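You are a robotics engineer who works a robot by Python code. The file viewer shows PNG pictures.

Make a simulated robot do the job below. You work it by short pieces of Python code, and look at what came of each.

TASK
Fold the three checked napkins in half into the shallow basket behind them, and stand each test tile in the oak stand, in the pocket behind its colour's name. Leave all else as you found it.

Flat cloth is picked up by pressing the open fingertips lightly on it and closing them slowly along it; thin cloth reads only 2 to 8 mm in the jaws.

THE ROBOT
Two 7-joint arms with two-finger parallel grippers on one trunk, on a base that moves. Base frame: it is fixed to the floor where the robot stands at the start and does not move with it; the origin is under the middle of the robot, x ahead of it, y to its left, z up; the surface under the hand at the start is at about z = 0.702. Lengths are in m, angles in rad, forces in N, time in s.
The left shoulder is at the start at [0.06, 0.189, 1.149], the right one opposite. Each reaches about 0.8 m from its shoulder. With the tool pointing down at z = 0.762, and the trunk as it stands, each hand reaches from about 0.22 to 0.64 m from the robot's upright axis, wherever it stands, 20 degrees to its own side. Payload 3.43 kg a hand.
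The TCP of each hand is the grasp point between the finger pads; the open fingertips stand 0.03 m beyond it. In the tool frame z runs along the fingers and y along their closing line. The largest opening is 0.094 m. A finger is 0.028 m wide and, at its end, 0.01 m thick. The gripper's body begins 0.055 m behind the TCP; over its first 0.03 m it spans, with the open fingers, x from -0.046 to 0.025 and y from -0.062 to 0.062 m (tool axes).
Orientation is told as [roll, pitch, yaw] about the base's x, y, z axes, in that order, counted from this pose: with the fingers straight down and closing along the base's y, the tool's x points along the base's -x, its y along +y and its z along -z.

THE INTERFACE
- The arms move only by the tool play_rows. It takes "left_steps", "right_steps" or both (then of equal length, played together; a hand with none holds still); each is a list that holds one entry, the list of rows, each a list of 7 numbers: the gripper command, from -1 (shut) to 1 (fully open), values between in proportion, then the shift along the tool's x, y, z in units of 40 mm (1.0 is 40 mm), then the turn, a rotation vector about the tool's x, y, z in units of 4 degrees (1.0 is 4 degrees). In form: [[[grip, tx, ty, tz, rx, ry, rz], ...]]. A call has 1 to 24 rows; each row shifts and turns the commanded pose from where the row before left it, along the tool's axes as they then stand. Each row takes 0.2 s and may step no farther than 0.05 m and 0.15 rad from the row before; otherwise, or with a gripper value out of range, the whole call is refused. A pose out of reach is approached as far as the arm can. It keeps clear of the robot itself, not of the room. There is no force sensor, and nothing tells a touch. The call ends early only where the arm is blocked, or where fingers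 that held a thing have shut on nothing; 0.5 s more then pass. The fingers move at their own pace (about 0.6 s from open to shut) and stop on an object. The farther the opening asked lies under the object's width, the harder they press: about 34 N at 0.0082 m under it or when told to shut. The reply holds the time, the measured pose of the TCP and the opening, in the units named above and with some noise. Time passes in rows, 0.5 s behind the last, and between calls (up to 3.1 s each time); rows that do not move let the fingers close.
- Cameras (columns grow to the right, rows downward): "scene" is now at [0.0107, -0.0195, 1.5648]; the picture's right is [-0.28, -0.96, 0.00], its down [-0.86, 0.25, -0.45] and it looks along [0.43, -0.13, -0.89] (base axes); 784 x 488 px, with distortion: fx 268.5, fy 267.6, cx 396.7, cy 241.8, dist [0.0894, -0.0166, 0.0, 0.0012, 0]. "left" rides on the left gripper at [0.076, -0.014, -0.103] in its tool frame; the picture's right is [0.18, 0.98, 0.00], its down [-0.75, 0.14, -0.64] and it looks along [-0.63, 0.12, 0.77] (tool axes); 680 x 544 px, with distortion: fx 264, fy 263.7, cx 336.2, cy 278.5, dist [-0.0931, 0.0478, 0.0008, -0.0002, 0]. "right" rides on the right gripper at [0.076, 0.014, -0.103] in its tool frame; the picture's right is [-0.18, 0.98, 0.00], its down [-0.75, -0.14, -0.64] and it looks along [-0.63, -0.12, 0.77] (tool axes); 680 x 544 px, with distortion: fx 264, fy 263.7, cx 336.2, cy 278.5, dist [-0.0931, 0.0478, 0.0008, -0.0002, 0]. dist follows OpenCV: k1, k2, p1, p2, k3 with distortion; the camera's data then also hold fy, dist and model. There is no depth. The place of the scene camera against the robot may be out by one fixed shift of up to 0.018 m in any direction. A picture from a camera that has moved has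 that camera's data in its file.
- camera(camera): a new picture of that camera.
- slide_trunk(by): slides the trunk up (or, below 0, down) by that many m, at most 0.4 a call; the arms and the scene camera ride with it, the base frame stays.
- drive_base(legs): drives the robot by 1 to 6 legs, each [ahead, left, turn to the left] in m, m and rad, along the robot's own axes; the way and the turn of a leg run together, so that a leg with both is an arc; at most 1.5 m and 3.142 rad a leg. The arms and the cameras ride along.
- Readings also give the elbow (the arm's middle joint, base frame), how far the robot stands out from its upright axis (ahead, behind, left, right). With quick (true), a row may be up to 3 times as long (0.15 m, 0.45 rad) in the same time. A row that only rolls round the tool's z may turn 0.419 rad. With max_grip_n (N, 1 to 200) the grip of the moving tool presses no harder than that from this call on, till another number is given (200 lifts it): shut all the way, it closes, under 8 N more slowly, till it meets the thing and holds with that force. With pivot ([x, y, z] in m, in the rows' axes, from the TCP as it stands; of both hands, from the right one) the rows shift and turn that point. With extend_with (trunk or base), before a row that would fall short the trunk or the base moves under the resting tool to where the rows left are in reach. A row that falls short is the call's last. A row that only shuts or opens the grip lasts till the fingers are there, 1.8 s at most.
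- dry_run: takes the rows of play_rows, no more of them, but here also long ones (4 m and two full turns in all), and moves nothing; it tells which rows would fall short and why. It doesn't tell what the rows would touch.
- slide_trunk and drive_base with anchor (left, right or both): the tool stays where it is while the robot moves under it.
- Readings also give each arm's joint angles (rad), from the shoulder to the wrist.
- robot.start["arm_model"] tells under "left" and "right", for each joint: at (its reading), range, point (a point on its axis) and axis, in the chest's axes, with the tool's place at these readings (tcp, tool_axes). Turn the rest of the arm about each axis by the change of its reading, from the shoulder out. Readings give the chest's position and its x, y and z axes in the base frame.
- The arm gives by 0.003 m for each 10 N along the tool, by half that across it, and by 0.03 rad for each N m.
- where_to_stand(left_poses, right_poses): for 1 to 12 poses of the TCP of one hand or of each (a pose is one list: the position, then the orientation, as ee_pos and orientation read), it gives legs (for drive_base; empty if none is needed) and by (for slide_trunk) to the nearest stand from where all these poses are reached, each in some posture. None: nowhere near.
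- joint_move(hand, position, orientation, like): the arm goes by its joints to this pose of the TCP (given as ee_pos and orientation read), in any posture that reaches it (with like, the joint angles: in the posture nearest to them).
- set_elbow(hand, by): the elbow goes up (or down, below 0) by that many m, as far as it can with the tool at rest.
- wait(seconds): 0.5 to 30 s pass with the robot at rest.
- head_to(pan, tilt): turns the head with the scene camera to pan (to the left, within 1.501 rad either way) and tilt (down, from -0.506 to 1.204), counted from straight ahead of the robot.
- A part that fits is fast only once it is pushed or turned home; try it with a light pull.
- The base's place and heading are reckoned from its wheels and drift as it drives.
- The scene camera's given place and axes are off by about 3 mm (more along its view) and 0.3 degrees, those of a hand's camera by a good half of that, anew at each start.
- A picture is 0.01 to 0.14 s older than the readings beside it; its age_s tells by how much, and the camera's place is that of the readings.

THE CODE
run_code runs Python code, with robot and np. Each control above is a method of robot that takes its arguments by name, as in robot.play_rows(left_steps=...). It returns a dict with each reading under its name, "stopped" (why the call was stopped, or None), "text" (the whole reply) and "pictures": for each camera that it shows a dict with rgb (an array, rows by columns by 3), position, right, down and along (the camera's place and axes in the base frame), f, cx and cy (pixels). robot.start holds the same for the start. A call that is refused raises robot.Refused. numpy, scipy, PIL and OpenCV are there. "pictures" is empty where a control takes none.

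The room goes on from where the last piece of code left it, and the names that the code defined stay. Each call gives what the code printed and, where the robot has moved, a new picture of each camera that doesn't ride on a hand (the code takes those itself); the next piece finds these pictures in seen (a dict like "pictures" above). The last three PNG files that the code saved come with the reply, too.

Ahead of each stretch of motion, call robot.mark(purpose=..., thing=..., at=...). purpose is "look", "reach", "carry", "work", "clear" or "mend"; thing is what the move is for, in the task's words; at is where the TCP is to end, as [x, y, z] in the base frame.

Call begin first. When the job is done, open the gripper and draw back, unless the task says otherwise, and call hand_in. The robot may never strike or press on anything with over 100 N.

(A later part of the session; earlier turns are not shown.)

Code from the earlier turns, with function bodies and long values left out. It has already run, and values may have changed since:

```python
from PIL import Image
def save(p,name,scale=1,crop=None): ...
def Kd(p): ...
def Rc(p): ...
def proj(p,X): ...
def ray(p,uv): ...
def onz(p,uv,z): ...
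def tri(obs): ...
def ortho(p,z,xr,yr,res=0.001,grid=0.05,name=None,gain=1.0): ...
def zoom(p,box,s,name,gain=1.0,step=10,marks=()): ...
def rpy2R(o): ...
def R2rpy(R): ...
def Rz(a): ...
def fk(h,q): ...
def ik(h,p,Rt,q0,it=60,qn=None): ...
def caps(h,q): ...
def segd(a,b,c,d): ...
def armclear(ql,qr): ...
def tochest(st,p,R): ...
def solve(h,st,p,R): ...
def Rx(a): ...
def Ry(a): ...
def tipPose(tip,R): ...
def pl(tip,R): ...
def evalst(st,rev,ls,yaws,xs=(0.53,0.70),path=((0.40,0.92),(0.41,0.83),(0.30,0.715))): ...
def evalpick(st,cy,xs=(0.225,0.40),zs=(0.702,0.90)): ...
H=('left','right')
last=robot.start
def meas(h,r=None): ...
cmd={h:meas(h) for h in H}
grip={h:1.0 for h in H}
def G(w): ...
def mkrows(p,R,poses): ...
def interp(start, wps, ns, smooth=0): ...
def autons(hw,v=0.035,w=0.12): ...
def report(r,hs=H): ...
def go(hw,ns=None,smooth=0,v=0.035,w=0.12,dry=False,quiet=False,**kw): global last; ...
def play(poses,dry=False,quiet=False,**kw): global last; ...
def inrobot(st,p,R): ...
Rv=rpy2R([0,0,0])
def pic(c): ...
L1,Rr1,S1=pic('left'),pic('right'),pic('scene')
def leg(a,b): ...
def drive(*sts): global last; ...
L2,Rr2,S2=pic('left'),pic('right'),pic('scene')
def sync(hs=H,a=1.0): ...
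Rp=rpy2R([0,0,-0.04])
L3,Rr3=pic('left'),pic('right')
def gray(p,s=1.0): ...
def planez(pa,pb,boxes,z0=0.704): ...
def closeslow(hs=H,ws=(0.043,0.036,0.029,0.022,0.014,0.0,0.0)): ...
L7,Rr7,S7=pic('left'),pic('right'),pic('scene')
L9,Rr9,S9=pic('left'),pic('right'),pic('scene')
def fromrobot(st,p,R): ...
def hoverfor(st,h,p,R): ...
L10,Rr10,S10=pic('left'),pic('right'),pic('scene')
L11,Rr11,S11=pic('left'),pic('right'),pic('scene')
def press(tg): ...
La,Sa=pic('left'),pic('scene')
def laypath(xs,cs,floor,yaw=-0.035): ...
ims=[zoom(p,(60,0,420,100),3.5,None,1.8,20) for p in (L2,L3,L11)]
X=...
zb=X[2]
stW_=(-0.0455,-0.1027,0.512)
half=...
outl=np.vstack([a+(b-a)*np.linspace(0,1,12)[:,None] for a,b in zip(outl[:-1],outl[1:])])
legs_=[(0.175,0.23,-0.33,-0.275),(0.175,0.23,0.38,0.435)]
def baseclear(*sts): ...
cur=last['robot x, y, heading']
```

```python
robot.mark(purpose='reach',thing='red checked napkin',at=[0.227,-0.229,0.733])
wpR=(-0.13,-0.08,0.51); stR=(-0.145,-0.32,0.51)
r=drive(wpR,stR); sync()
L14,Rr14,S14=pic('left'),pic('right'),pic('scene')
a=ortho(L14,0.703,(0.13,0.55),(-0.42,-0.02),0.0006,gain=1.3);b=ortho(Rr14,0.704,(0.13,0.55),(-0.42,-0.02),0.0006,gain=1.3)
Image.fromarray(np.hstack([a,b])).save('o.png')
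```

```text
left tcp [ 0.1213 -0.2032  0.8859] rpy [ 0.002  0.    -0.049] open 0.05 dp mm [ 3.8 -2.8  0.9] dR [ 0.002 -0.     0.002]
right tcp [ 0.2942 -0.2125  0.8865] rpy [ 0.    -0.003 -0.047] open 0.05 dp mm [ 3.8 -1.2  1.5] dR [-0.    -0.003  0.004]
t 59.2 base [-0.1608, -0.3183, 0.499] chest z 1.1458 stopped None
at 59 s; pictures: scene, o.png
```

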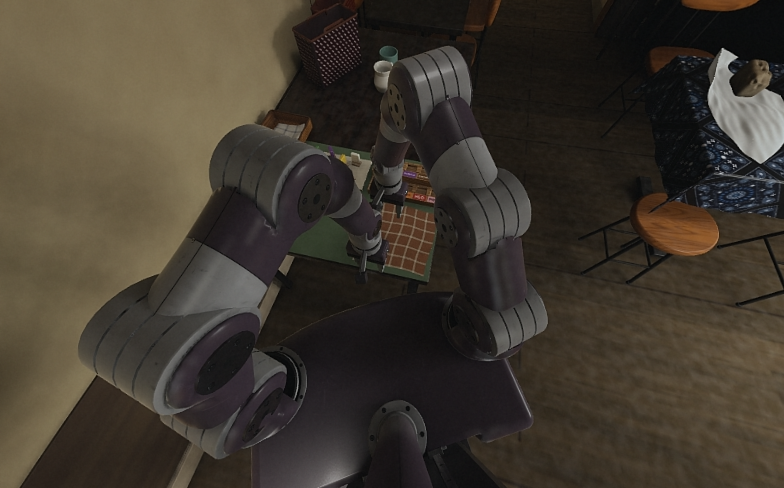

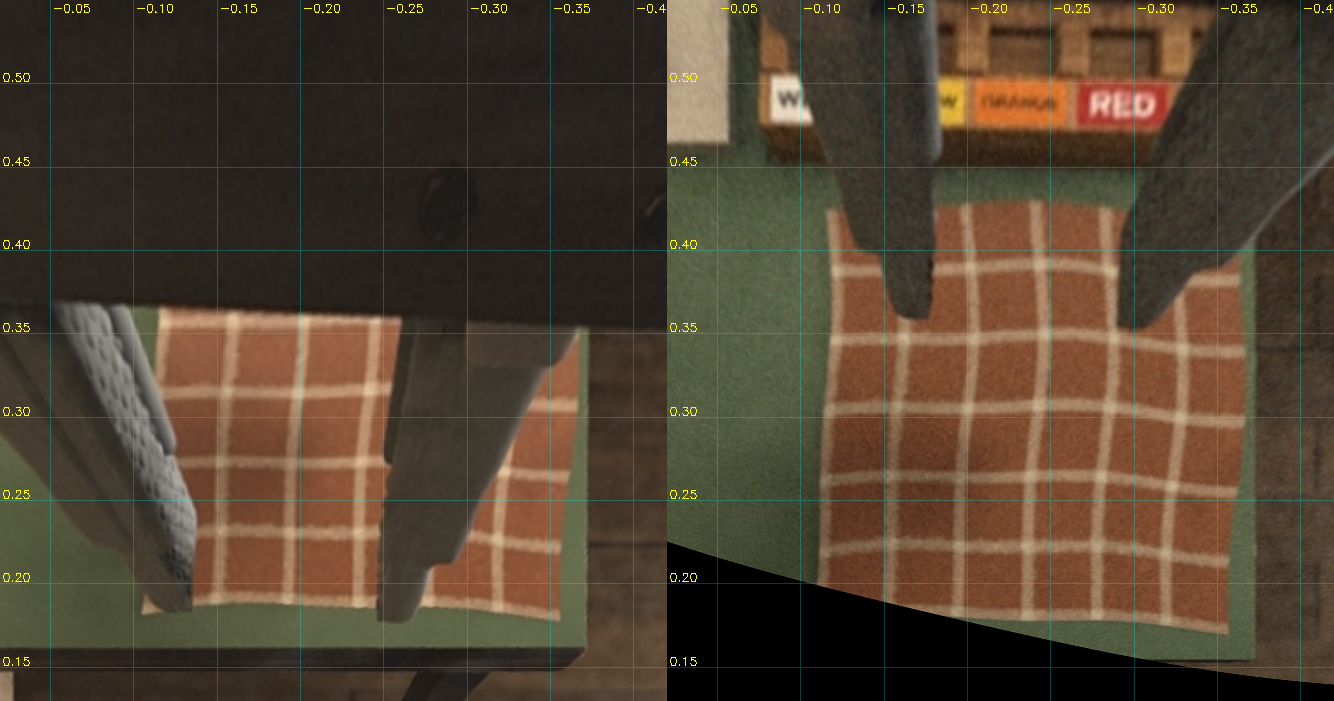

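```python
tg={'left':np.array([0.2205,-0.232]),'right':np.array([0.394,-0.2405])}
hw={h:[(np.r_[tg[h]-[0.012,-0.004],0.79],Rp,None),(np.r_[tg[h],0.76],Rp,None),(np.r_[tg[h],0.740],Rp,None),(np.r_[tg[h],0.7305],Rp,None)] for h in H}
r=go(hw,ns=[5,2,2,2],dry=True)
if 'every row' in r['text']:
    r=go(hw,ns=[5,2,2,2])
    dz=[meas(h)[0][2]-cmd[h][0][2] for h in H]
    if min(dz)>0.0012 and max(dz)<0.006:
        robot.mark(purpose='work',thing='red checked napkin (fold in half)',at=[0.2205,-0.232,0.93])
        r=closeslow(ws=(0.042,0.034,0.026,0.018,0.0))
    La,Ra=pic('left'),pic('right')
    a=zoom(La,(100,60,600,400),1.4,None,1.2,0);b=zoom(Ra,(90,0,590,340),1.4,None,1.2,0)
    Image.fromarray(np.hstack([a,b])).save('o.png')
```

```text
dry 11 every row is in reach
left tcp [ 0.2215 -0.2321  0.7347] rpy [ 0.    -0.003 -0.038] open 0.05 dp mm [ 1.  -0.1  4.2] dR [-0.    -0.003  0.002]
right tcp [ 0.3939 -0.2404  0.7332] rpy [ 0.    -0.003 -0.038] open 0.05 dp mm [-0.1  0.1  2.7] dR [-0.    -0.003  0.002]
t 61.6 base [-0.1609, -0.3182, 0.499] chest z 1.1461 stopped None
STOP clock: 63.2
left_ee_pos: [0.2229, -0.2324, 0.7348]
left_orientation: [0.0, -0.002, -0.04]
left_opening: 0.0328
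left_joint angles: [-0.75, 1.068, 0.574, 1.094, -0.003, 0.398, 0.213]
left_elbow: [0.086, -0.1981, 1.1761]
right_ee_pos: [0.3956, -0.2403, 0.733]
right_orientation: [-0.002, 0.002, -0.038]
right_opening: 0.0328
right_joint angles: [0.017, 1.302, 0.185, 1.197, -0.003, 0.459, 0.525]
right_elbow: [0.26, -0.31, 1.167]
left joints allow a turn about the tool's z of: [3.142, -2.793]
right joints allow a turn about the tool's z of: [2.443, -3.491]
trunk travel left (down, up): [-0.718, 0.272]
robot x, y, heading: [-0.1608, -0.3182, 0.499]
stands out: [0.58, 0.26, 0.28, 0.26]
chest position: [-0.1587, -0.3196, 1.1455]
chest axes: [[0.8769, 0.4807, -0.0021], [-0.4807, 0.8769, 0.0009], [0.0023, 0.0002, 1.0]]
head pan, tilt: [-0.283, 1.105]
stopped in row 2 (left hand): the held thing left the tool; the commanded pose is now the measured one
left tcp [ 0.2229 -0.2324  0.7348] rpy [ 0.    -0.002 -0.04 ] open 0.0328 dp mm [ 2.4 -0.4  4.3] dR [-0.    -0.002  0.   ]
right tcp [ 0.3956 -0.2403  0.733 ] rpy [-0.002  0.002 -0.038] open 0.0328 dp mm [1.6 0.2 2.5] dR [-0.002  0.002  0.002]
t 63.2 base [-0.1608, -0.3182, 0.499] chest z 1.1455 stopped stopped in row 2 (left hand): the held thing left the tool; the commanded pose is now the measured one
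Traceback (most recent call last):
  File "code34", line 10, in <module>
    r=closeslow(ws=(0.042,0.034,0.026,0.018,0.0))
  File "code18", line 4, in closeslow
    return play({h:[[cmd[h][0],cmd[h][1],G(w)] for w in ws] for h in hs})
  File "code12", line 62, in play
    raise RuntimeError('stopped')
RuntimeError: stopped
at 63 s; pictures: scene
```

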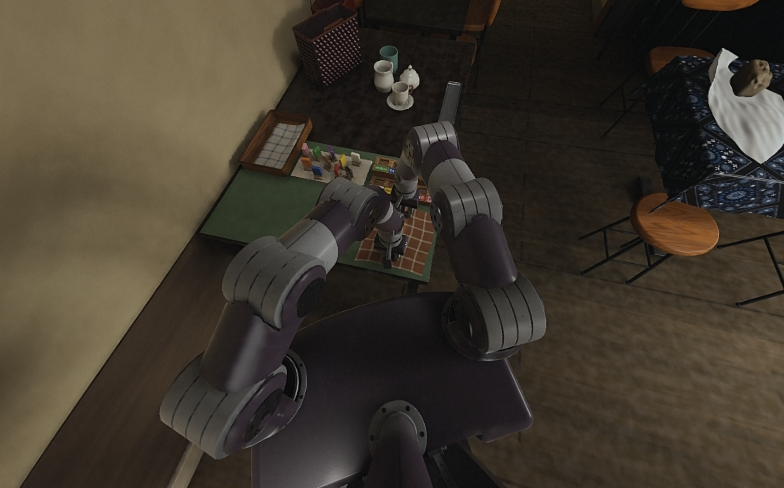

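```python
La,Ra=pic('left'),pic('right')
a=zoom(La,(100,60,600,400),1.4,None,1.2,0);b=zoom(Ra,(90,0,590,340),1.4,None,1.2,0)
Image.fromarray(np.hstack([a,b])).save('o.png')
```

```text
at 63 s; pictures: o.png
```

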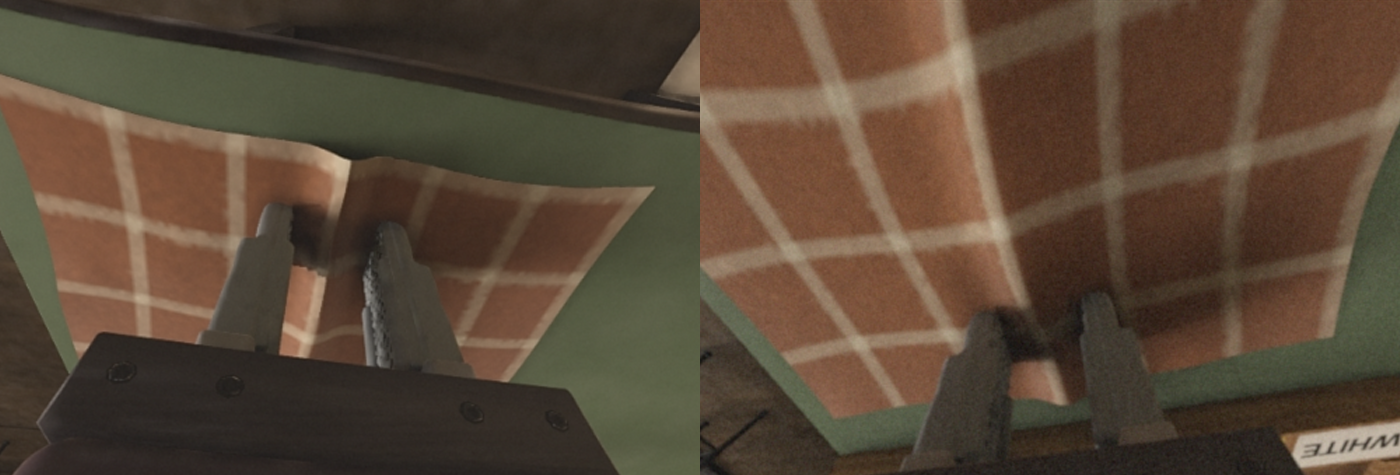

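```python
for h in H: grip[h]=G(0.034)
r=go({h:[(cmd[h][0]-[0,0,0.0025],cmd[h][1],None)] for h in H},ns=[1])
try:
    r=closeslow(ws=(0.026,0.018,0.0))
except RuntimeError as e: print(e)
La,Ra=pic('left'),pic('right')
a=zoom(La,(100,60,600,400),1.4,None,1.2,0);b=zoom(Ra,(90,0,590,340),1.4,None,1.2,0)
Image.fromarray(np.hstack([a,b])).save('o.png')
```

```text
left tcp [ 0.2228 -0.2324  0.7346] rpy [ 0.    -0.005 -0.04 ] open 0.0328 dp mm [-0.1  0.   2.3] dR [-0.    -0.003 -0.   ]
right tcp [ 0.3953 -0.2402  0.7329] rpy [-0.002 -0.002 -0.038] open 0.0328 dp mm [-0.3  0.1  2.4] dR [-0.    -0.004  0.   ]
t 63.6 base [-0.1608, -0.3182, 0.499] chest z 1.1461 stopped None
left tcp [ 0.2227 -0.2322  0.7346] rpy [ 0.    -0.005 -0.04 ] open 0.002 dp mm [-0.2  0.2  2.3] dR [-0.    -0.003 -0.   ]
right tcp [ 0.3954 -0.2403  0.7329] rpy [ 0.     0.    -0.038] open 0.002 dp mm [-0.2  0.   2.4] dR [ 0.002 -0.002 -0.   ]
t 69.3 base [-0.1608, -0.3182, 0.499] chest z 1.1459 stopped None
at 69 s; pictures: scene, o.png
```

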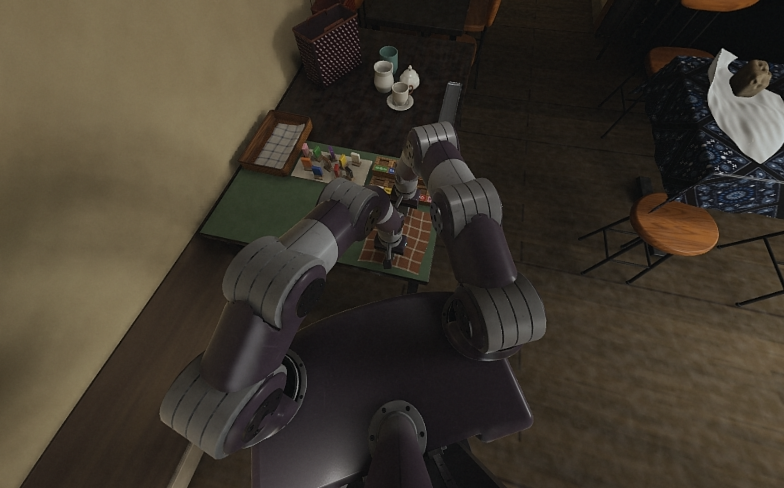

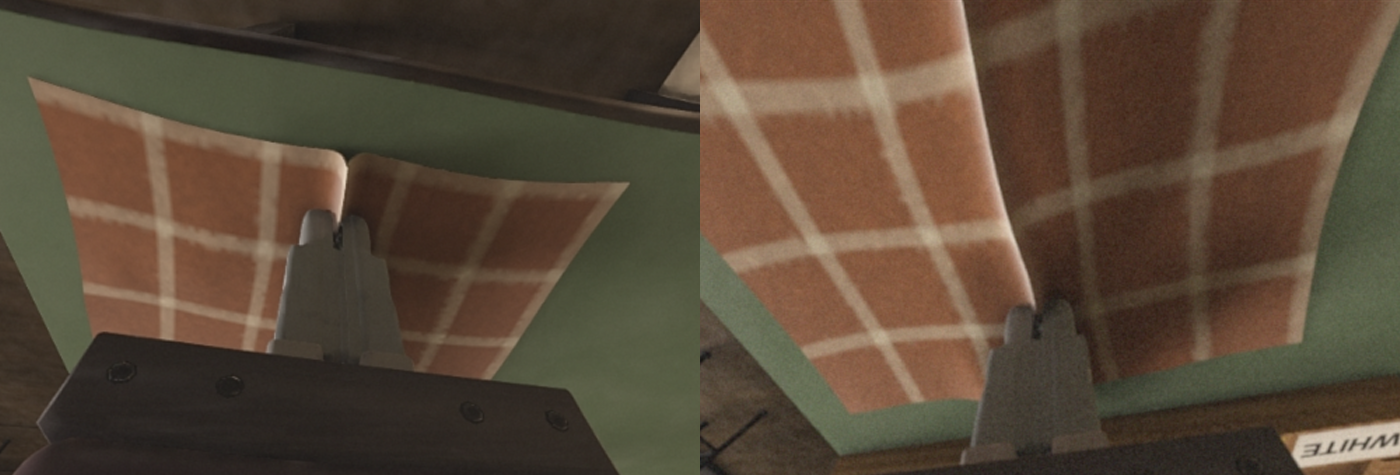

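```python
tg={h:cmd[h][0][:2].copy() for h in H}
r=go({h:[(np.r_[tg[h],0.75],Rp,-1),(np.r_[tg[h],0.87],Rp,-1),(np.r_[tg[h]+[-0.04,0.09],0.945],Rp,-1)] for h in H},ns=[2,6,5],smooth=1)
La,Sa=pic('left'),pic('scene')
a=zoom(La,(220,60,480,330),3,None,1.3,0);b=zoom(Sa,(300,160,435,295),6,None,1.5,0)
Image.fromarray(np.hstack([a,b])).save('o.png')
print(onz(Sa,(412,292),0.1))
zoom(Sa,(370,250,470,320),8,'a.png',2.2);
```

```text
left tcp [ 0.1818 -0.1416  0.9438] rpy [ 0.002 -0.002 -0.04 ] open 0.002 dp mm [-1.1  0.8 -1.2] dR [ 0.002 -0.002  0.   ]
right tcp [ 0.3546 -0.1497  0.9449] rpy [-0.002 -0.002 -0.038] open 0.002 dp mm [-1.   0.6 -0.1] dR [-0.002 -0.002  0.002]
t 72.5 base [-0.1608, -0.3183, 0.499] chest z 1.1457 stopped None
[ 0.285  -0.3246  0.1   ]
at 73 s; pictures: scene, o.png, a.png
```

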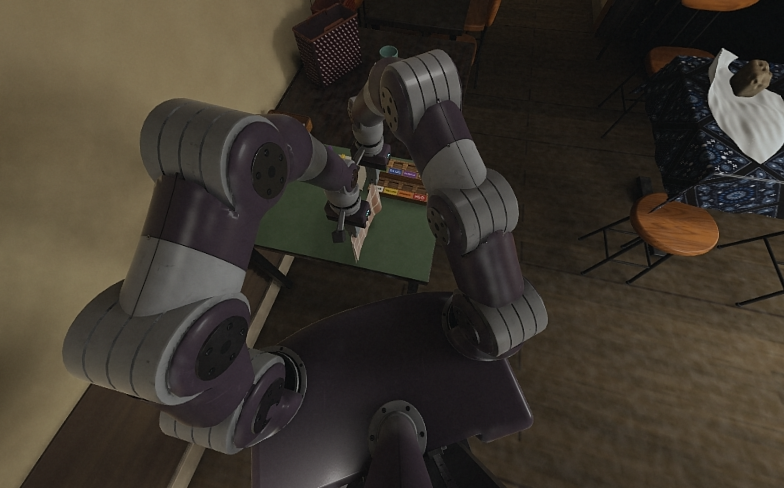

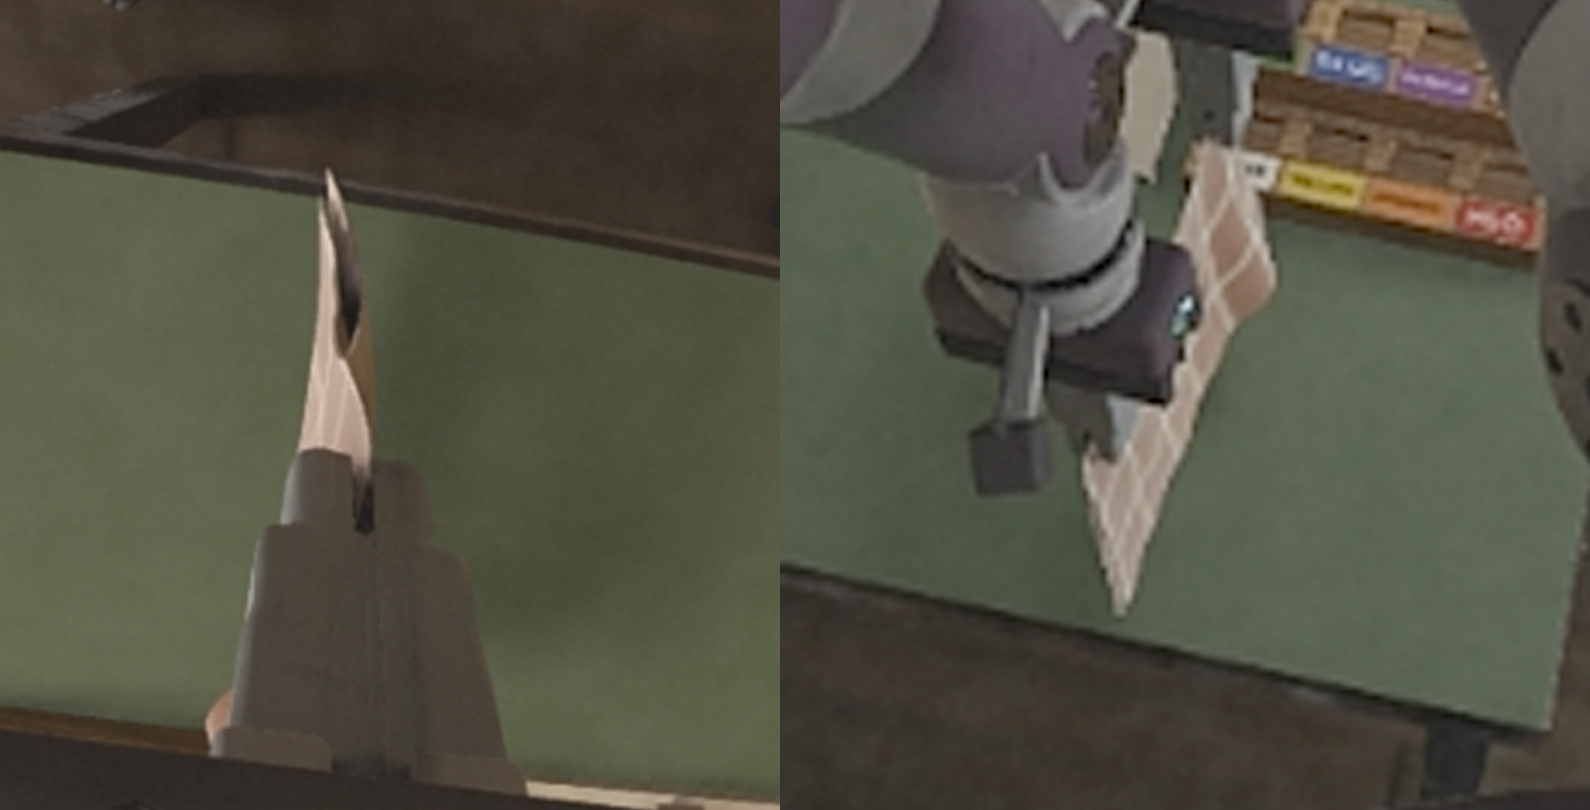

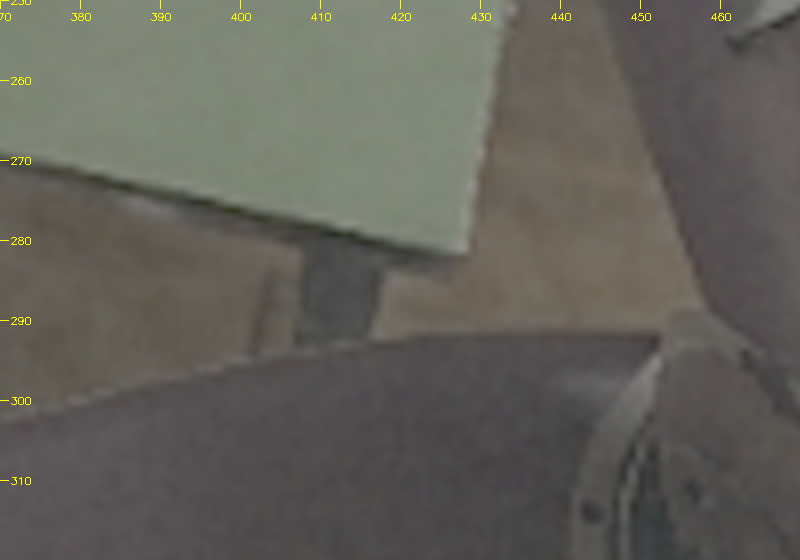

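```python
robot.mark(purpose='carry',thing='red checked napkin',at=[0.53,0.292,0.752])
print(baseclear(last['robot x, y, heading'],(-0.13,-0.06,0.505),(0.144,0.078,0.51)))
r=drive((-0.13,-0.06,0.505),(0.144,0.078,0.51)); sync()
L15,Rr15,S15=pic('left'),pic('right'),pic('scene')
a=ortho(L15,0.711,(0.42,0.82),(0.1,0.5),0.0006,gain=1.6);b=ortho(Rr15,0.711,(0.42,0.82),(0.1,0.5),0.0006,gain=1.6)
Image.fromarray(np.hstack([a,b])).save('o.png')
```

```text
0.047788589177783614
left tcp [0.4798 0.2641 0.9449] rpy [ 0.002 -0.006 -0.026] open 0.002 dp mm [ 0.6 -0.7 -0.1] dR [ 0.002 -0.006  0.   ]
right tcp [0.6529 0.2585 0.9464] rpy [ 0.    -0.004 -0.025] open 0.002 dp mm [ 0.9 -0.8  1.4] dR [-0.    -0.004  0.001]
t 76.5 base [0.138, 0.0841, 0.513] chest z 1.1458 stopped None
at 77 s; pictures: scene, o.png
```

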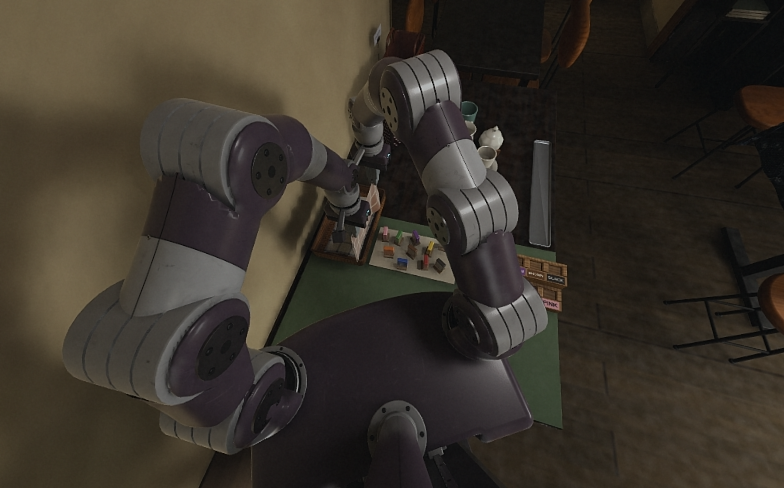

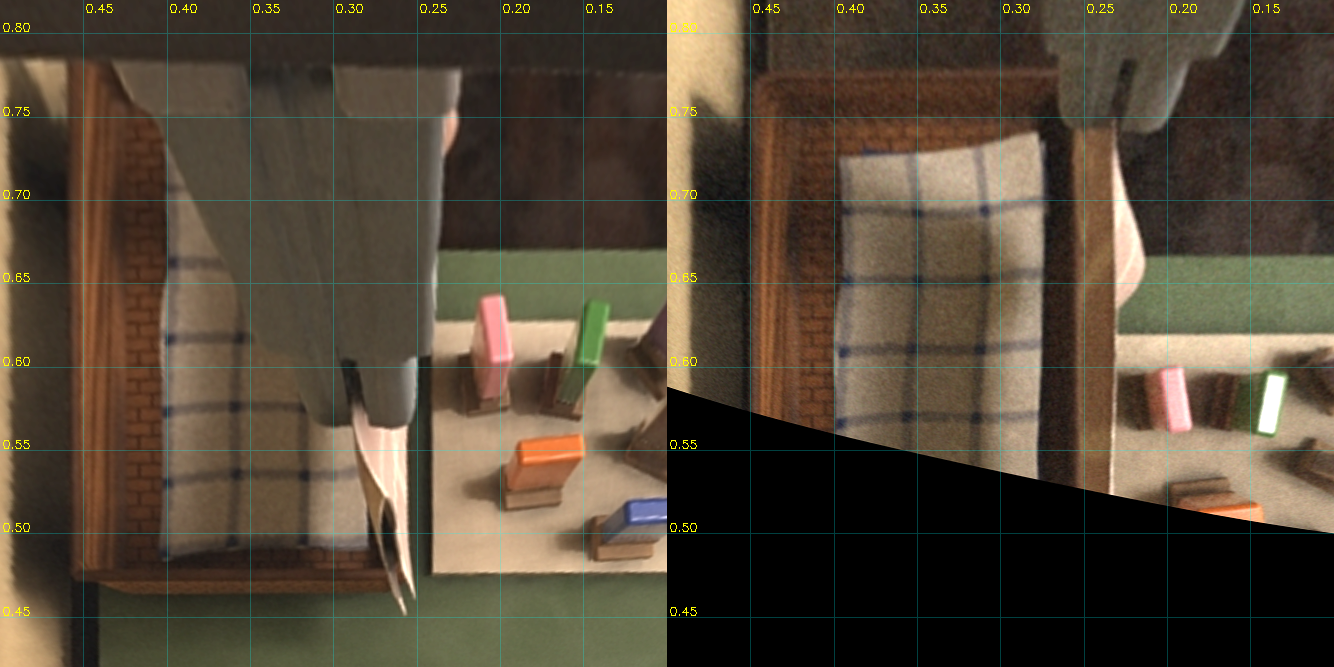

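```python
xs={'left':0.5275,'right':0.701}; cs={'left':0.3475,'right':0.342}
lp=laypath(xs,cs,0.711)
r=go(lp,ns=[7,3,1,2,2,2,2,2],dry=True)
if 'every row' in r['text']:
    r=go(lp,ns=[7,3,1,2,2,2,2,2])
    La,Ra=pic('left'),pic('right')
    a=zoom(La,(200,60,680,380),1.4,None,1.5,0);b=zoom(Ra,(180,0,660,320),1.4,None,1.5,0)
    Image.fromarray(np.hstack([a,b])).save('o.png')
```

```text
dry 21 every row is in reach
left tcp [0.5295 0.2945 0.75  ] rpy [ 0.124  0.003 -0.036] open 0.002 dp mm [ 2.   0.6 -0.8] dR [ 0.004 -0.001 -0.001]
right tcp [0.7026 0.2884 0.7487] rpy [ 0.117  0.007 -0.035] open 0.002 dp mm [ 1.6 -0.  -2.1] dR [-0.003  0.003 -0.   ]
t 82.5 base [0.1379, 0.084, 0.513] chest z 1.146 stopped None
at 82 s; pictures: scene, o.png
```

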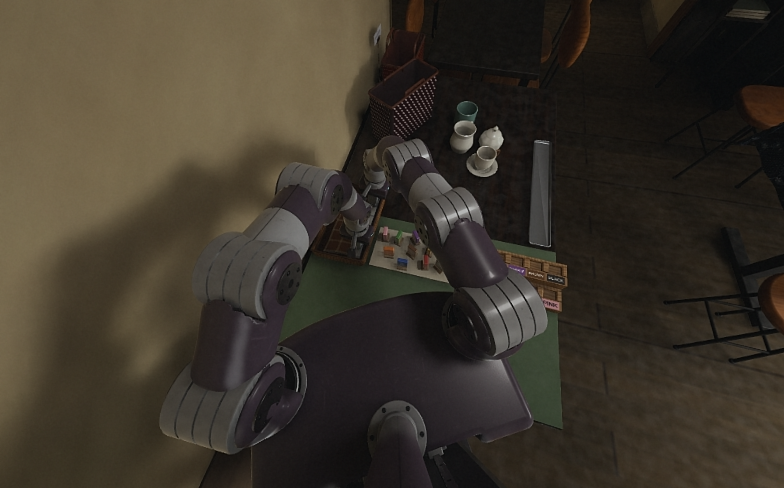

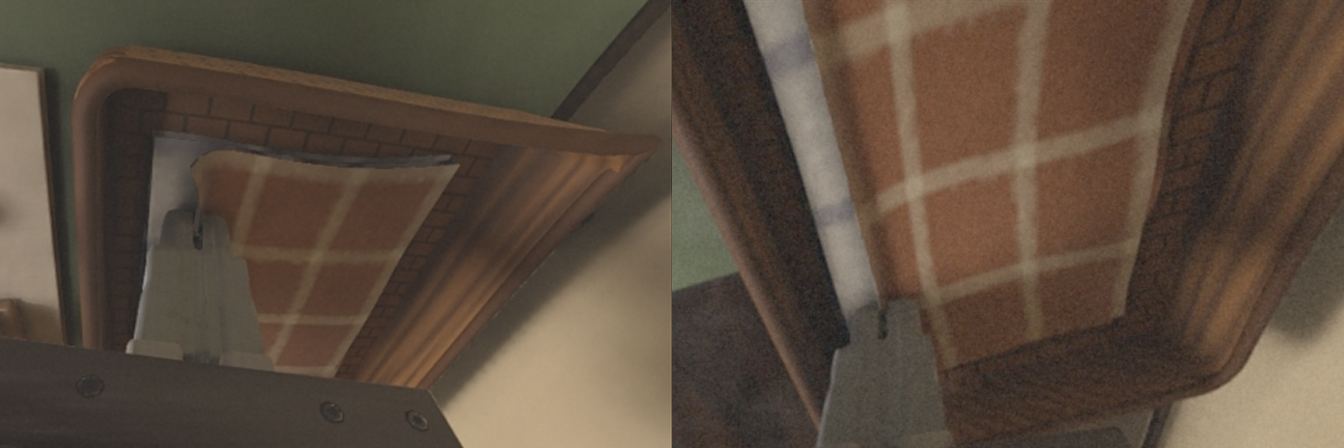

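```python
zoom(L9,(0,170,200,400),5,'a.png',1.4)
zoom(L10,(150,150,400,330),5,'b.png',1.2)
zoom(Rr10,(80,0,370,240),4.5,'c.png',1.4);
```

```text
at 82 s; pictures: a.png, b.png, c.png
```

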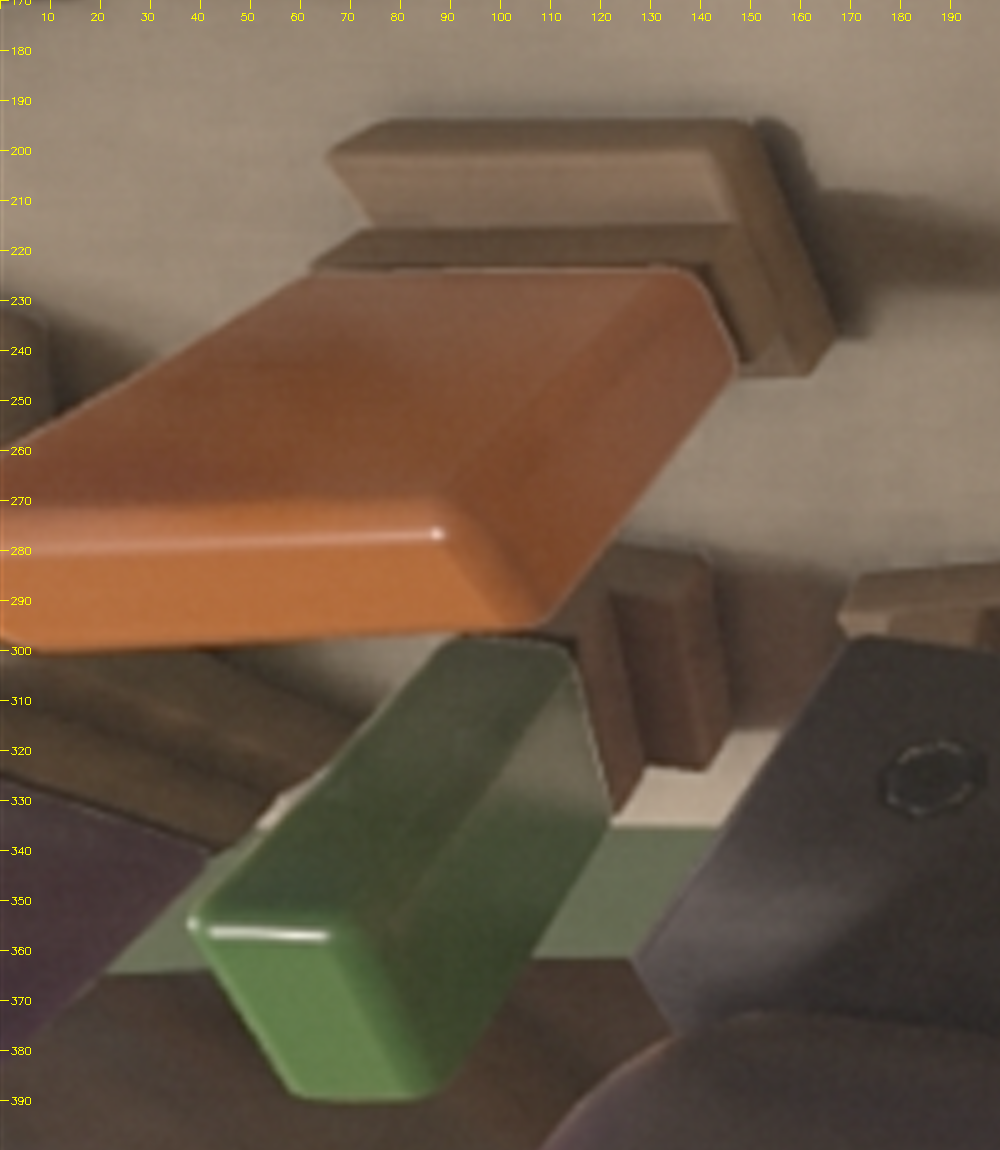

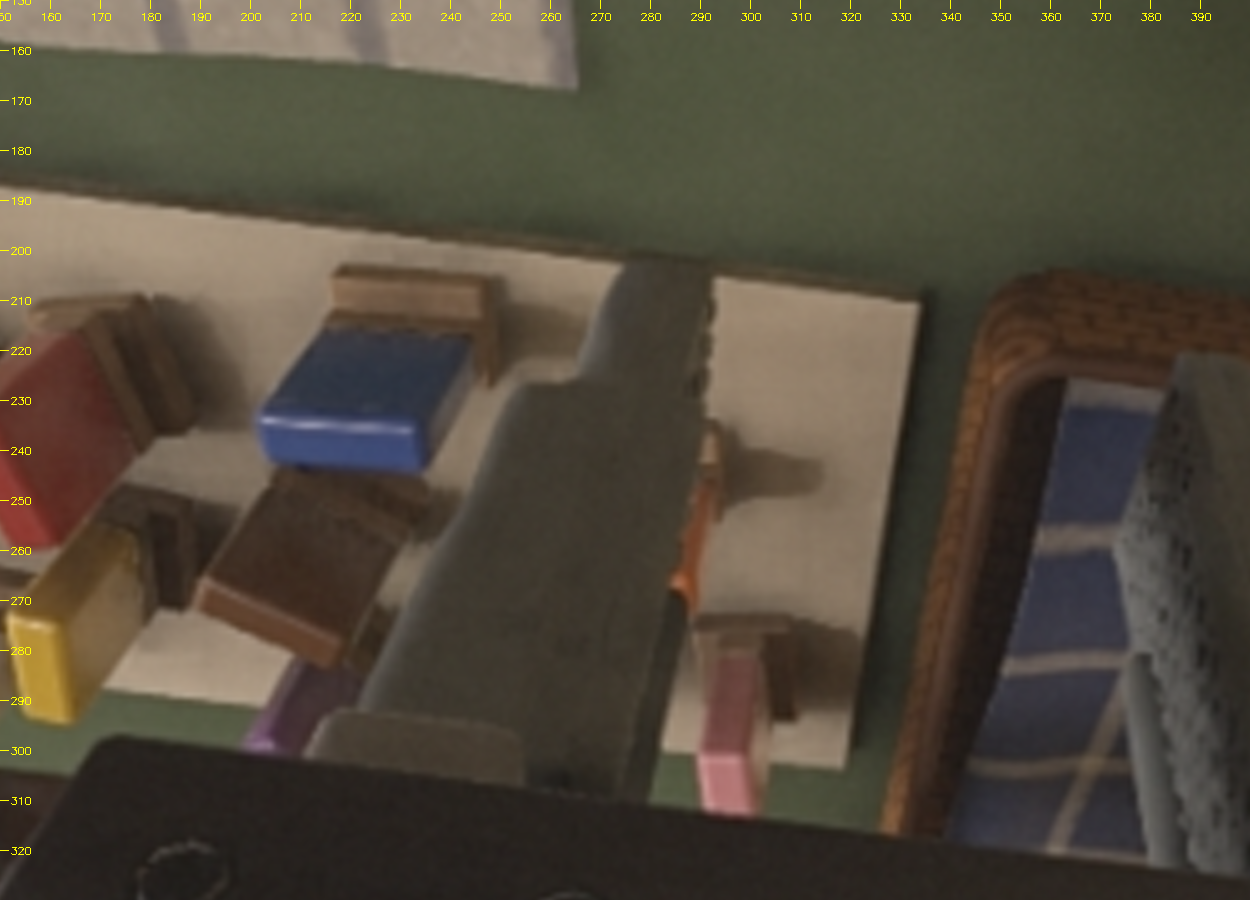

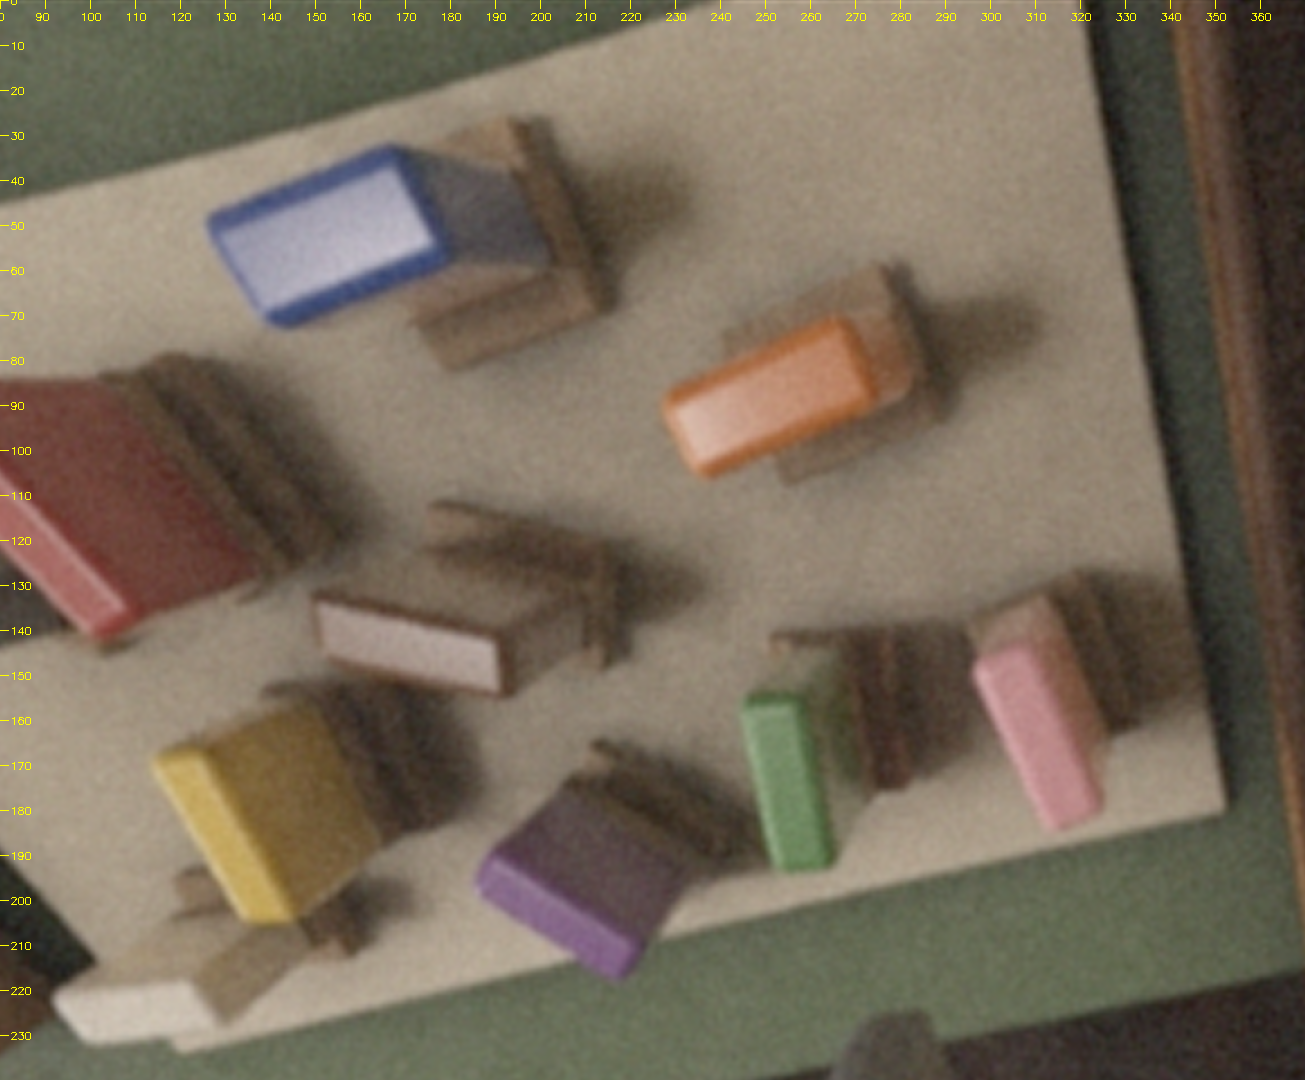

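```python
def boxedges(c,half,R):
    E=[]
    for ax in range(3):
        o=[i for i in range(3) if i!=ax]
        for s1 in (-1,1):
            for s2 in (-1,1):
                a=np.zeros(3);a[o[0]]=s1;a[o[1]]=s2;b=a.copy();a[ax]=-1;b[ax]=1
                n1=np.zeros(3);n1[o[0]]=s1;n2=np.zeros(3);n2[o[1]]=s2
                E.append((c+R@(a*half),c+R@(b*half),R@n1,R@n2))
    return E
def occl(cam,X,boxes):
    D=X-cam; hid=np.zeros(len(X),bool)
    for c,half,R in boxes:
        o=R.T@(cam-c); d=D@R; hh=half-0.0004
        with np.errstate(divide='ignore',invalid='ignore'):
            t1=(-hh-o)/d;t2=(hh-o)/d
        tn=np.minimum(t1,t2).max(1);tf=np.maximum(t1,t2).min(1)
        hid|=(tn<tf)&(tn<0.999)&(tf>0)
    return hid
dim=dict(a=0.017,b=0.006,H=0.055,c=0.012,hf=0.005,zb=0.707)
def tileboxes(t,d=None):
    d=d or dim; R=Rz(t[2])
    return [(np.array([t[0],t[1],d['zb']+(d['H']+d['hf'])/2]),np.array([d['b'],d['a'],(d['H']-d['hf'])/2]),R),
            (np.array([t[0],t[1],d['zb']+d['hf']/2]),np.array([d['c'],d['a'],d['hf']/2]),R)]
def wire(p,boxes,allb=None,n=8):
    out=[];cam=p['position']
    for bx in boxes:
        for a,b,n1,n2 in boxedges(*bx):
            f1=n1@(cam-a)>0;f2=n2@(cam-a)>0
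            if f1 or f2:
                X=a+(b-a)*np.linspace(0,1,n)[:,None]; h=occl(cam,X,allb or boxes)
                for i in range(n-1):
                    if not(h[i] or h[i+1]): out.append(X[i:i+2])
    return out
# yaw = direction of the slab's normal
print('blue top',tri([(L10,(232.5,235)),(L7,tuple(proj(L7,onz(L10,(232.5,235),0.762))))]))
zoom(L7,(120,150,330,320),6,'a.png',1.2)
zoom(L9,(180,90,300,200),6,'b.png',1.4)
zoom(Rr7,(20,20,290,240),4.5,'c.png',1.4);
```

```text
blue top (array([0.496 , 0.1381, 0.762 ]), [array([0., 0.]), array([0., 0.])])
at 82 s; pictures: a.png, b.png, c.png
```

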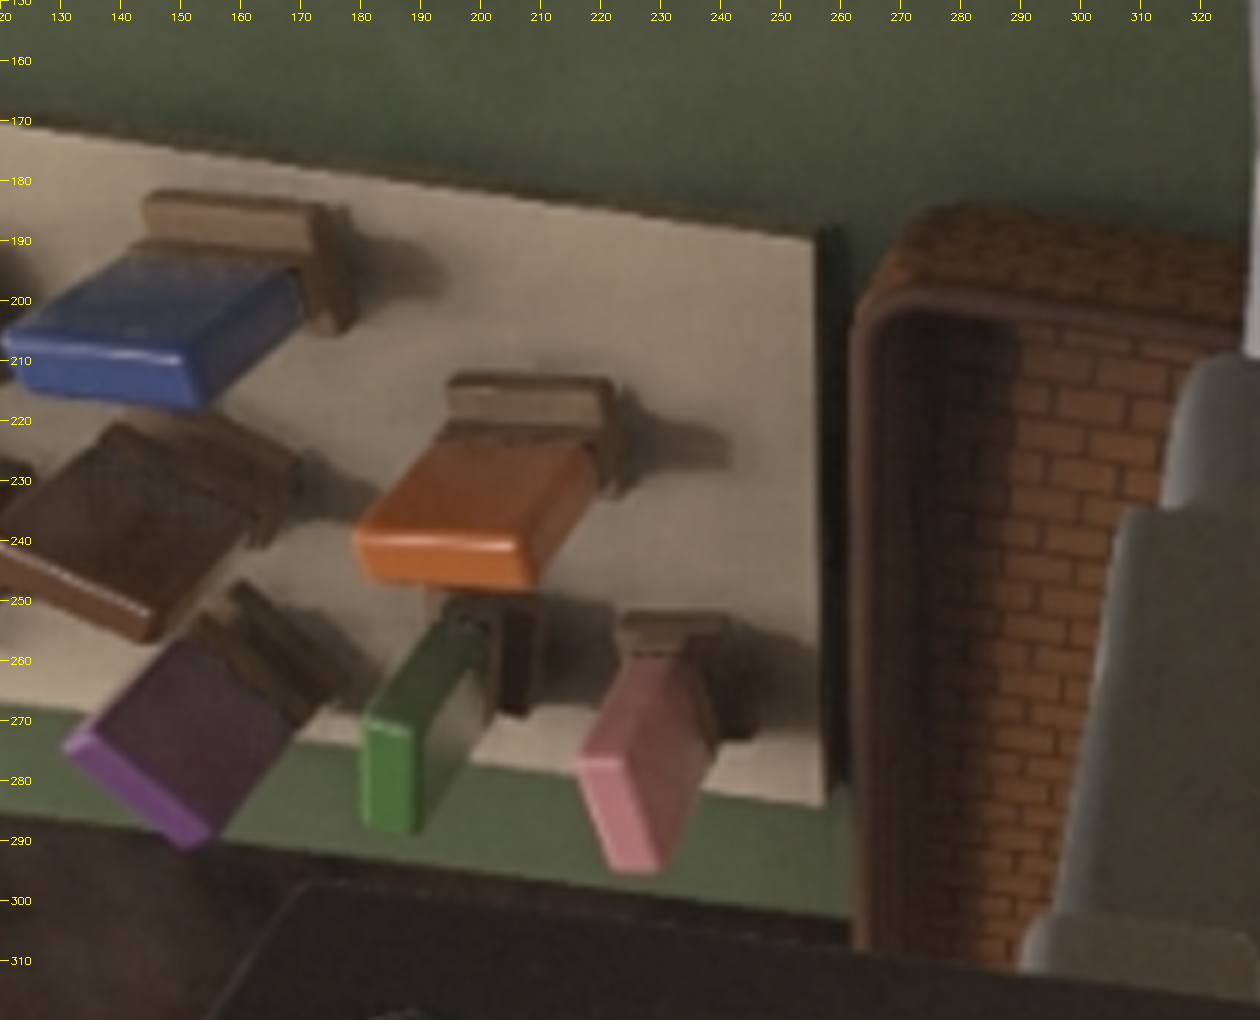

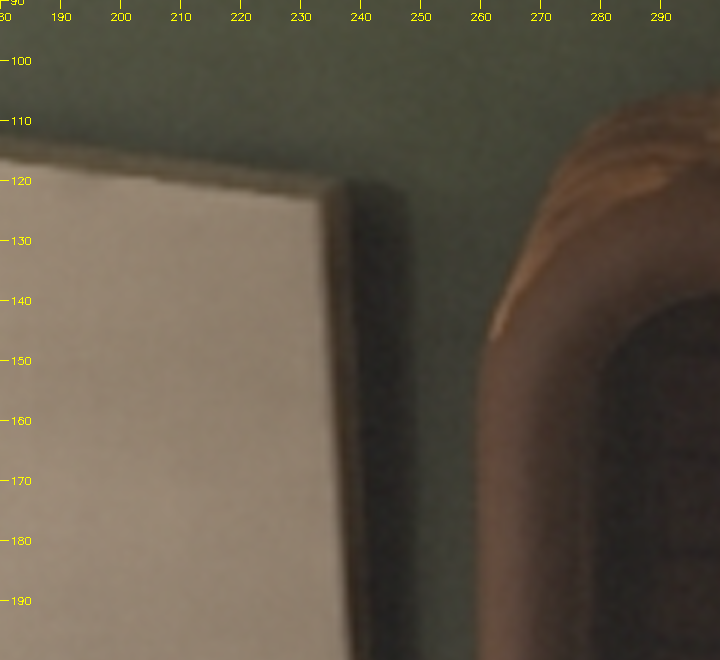

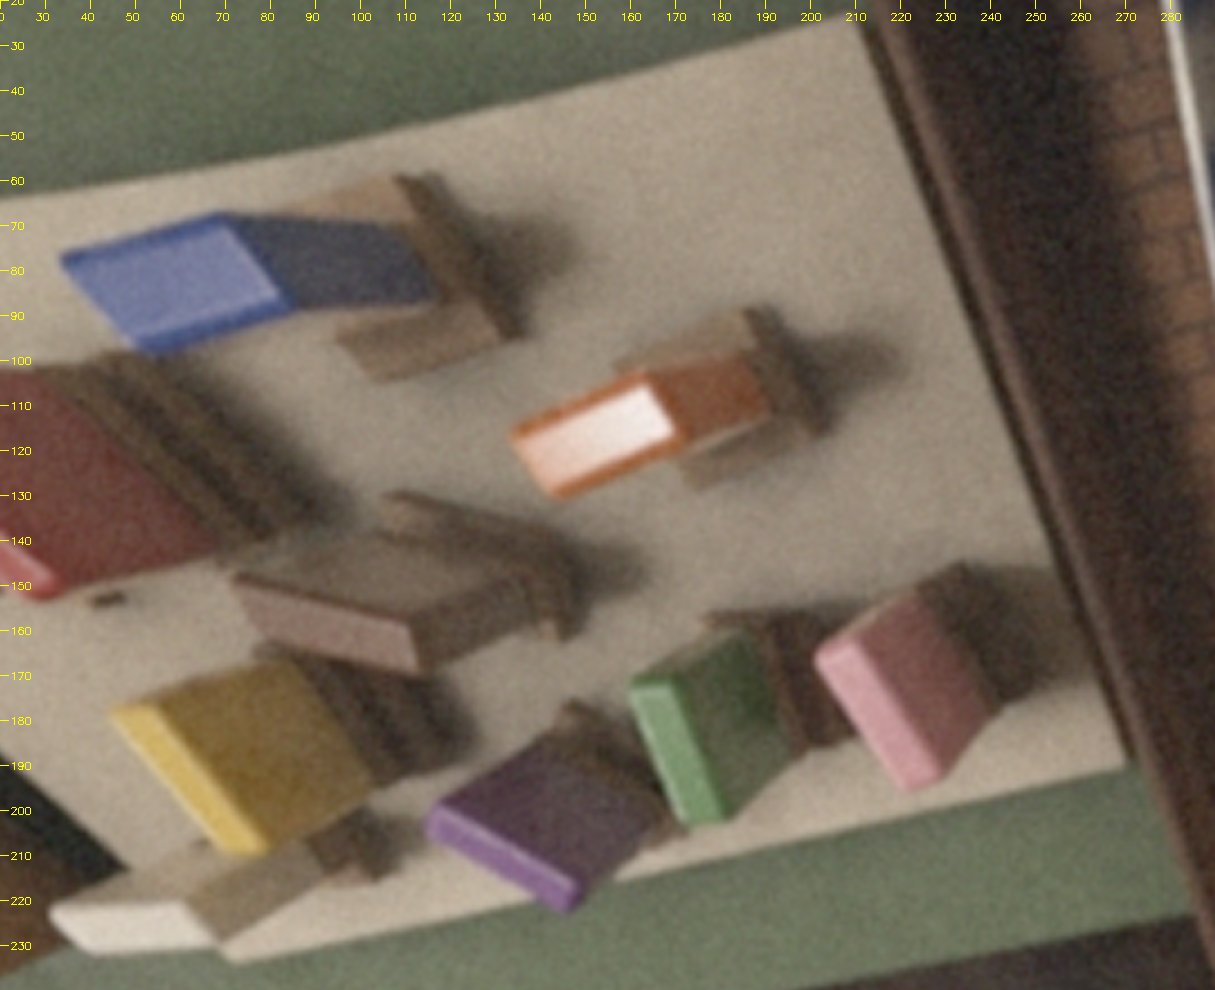

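```python
print('board',tri([(L9,(233,123)),(L7,(255.5,190)),(L10,(333.5,210))]))
print('foot top R',tri([(L9,(65,201)),(L7,(194,215))]))
print('foot top L',tri([(L9,(141.5,200)),(L7,(219.8,216))]))
print('foot far L',tri([(L9,(161,245.3)),(L7,(222.5,233))]))
print('slab top near L',tri([(L9,(87.5,276.7)),(L7,(204.5,240.5))]))
print('slab top far L',tri([(L9,(106,295)),(L7,(208.5,248))]))
print('green top',tri([(L9,(38.5,354.7)),(L7,(181,270.5))]),tri([(L9,(86,389)),(L7,(189.5,289))]))
print('R board far L',tri([(Rr7,(270,190)),(Rr10,(352.3,180.5))]))
print('R pink',tri([(Rr7,(222.5,195.5)),(Rr10,(314,184))]))
```

```text
board (array([0.4796, 0.2373, 0.7109]), [array([-0.6,  2.2]), array([-0.3, -0.8]), array([0.6, 0. ])])
foot top R (array([0.5175, 0.1644, 0.7236]), [array([-0.2,  1.9]), array([ 0.2, -0.7])])
foot top L (array([0.5108, 0.199 , 0.7295]), [array([-0.8,  1.7]), array([ 0.3, -0.6])])
foot far L (array([0.5466, 0.1922, 0.7114]), [array([0.2, 0.5]), array([-0.1, -0.2])])
slab top near L (array([0.525 , 0.1919, 0.7649]), [array([0.7, 1. ]), array([-0.1, -0.4])])
slab top far L (array([0.5339, 0.1952, 0.7656]), [array([1.5, 1.6]), array([-0.4, -0.6])])
green top (array([0.5737, 0.1552, 0.7653]), [array([2.7, 1.6]), array([-0.6, -0.8])]) (array([0.6034, 0.1611, 0.7669]), [array([1.1, 0.4]), array([-0.3, -0.2])])
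R board far L (array([0.6208, 0.2337, 0.715 ]), [array([0.1, 0.4]), array([-0. , -0.5])])
R pink (array([0.5987, 0.2021, 0.7662]), [array([0. , 0.1]), array([-0. , -0.2])])
at 82 s; pictures: none, as the robot has not moved
```

```python
from scipy.optimize import least_squares
def fromends(p,u,v,z=0.766):
    a,b=onz(p,u,z),onz(p,v,z); d=b-a; y=np.arctan2(d[1],d[0])-np.pi/2
    y=(y+np.pi/2)%np.pi-np.pi/2
    return np.r_[(a+b)[:2]/2,y],np.linalg.norm(d)
T={}
for n,(u,v) in dict(blue=((133,59),(173,45)),orange=((232,97),(270,79)),brown=((150,139),(192,146)),yellow=((120,168),(140,204)),purple=((188,193),(220,213)),green=((251,154),(259,193)),pink=((303,145),(319,181)),white=((96,226),(125,222)),red=((58,89),(106,139))).items():
    T[n],l=fromends(Rr10,u,v); print(n,T[n],l)
for n,(u,v) in dict(black=((354,164),(394,161)),red=((407,101),(438,133)),white=((408,231),(437,220)),yellow=((441,160),(456,191))).items():
    print(n,fromends(Rr1,u,v))
T['black']=fromends(Rr1,(354,164),(394,161))[0]+[0,-0.007,0]
dim.update(H=0.057,zb=0.709,b=0.0065,c=0.014)
def allboxes(T): return [b for t in T.values() for b in tileboxes(t)]
def overlay(p,boxes,box,s,name=None,gain=1.3,allb=None):
    return zoom(p,box,s,name,gain,20,wire(p,boxes,allb))
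overlay(Rr10,allboxes(T),(0,0,370,250),3.6,'a.png')
overlay(Rr1,allboxes(T),(330,0,680,260),3.6,'b.png')
overlay(L9,allboxes(T),(0,100,260,400),3.4,'c.png');
```

```text
blue [0.4914 0.1235 0.0278] 0.02961736591867562
orange [0.5224 0.1772 0.1192] 0.030388184421766655
brown [ 0.5406  0.1018 -0.3967] 0.03180280467960066
yellow [0.5634 0.0454 1.3981] 0.03181126812144921
purple [ 0.5927  0.1012 -0.9175] 0.030701264886952604
green [0.5796 0.1564 1.3751] 0.03260770715974949
pink [ 0.5821  0.2044 -1.4131] 0.030930210421604116
white [ 0.5901  0.0004 -0.0893] 0.03094810812230199
red [ 0.5117  0.0511 -1.3868] 0.03114216685788474
black (array([ 0.5076,  0.0092, -0.6257]), np.float64(0.0324967929515386))
red (array([ 0.5045,  0.0565, -1.3574]), np.float64(0.03421747189263576))
white (array([ 0.5844,  0.0105, -0.2675]), np.float64(0.028271506194642467))
yellow (array([0.5572, 0.0515, 1.5106]), np.float64(0.03240787612665648))
at 82 s; pictures: a.png, b.png, c.png
```

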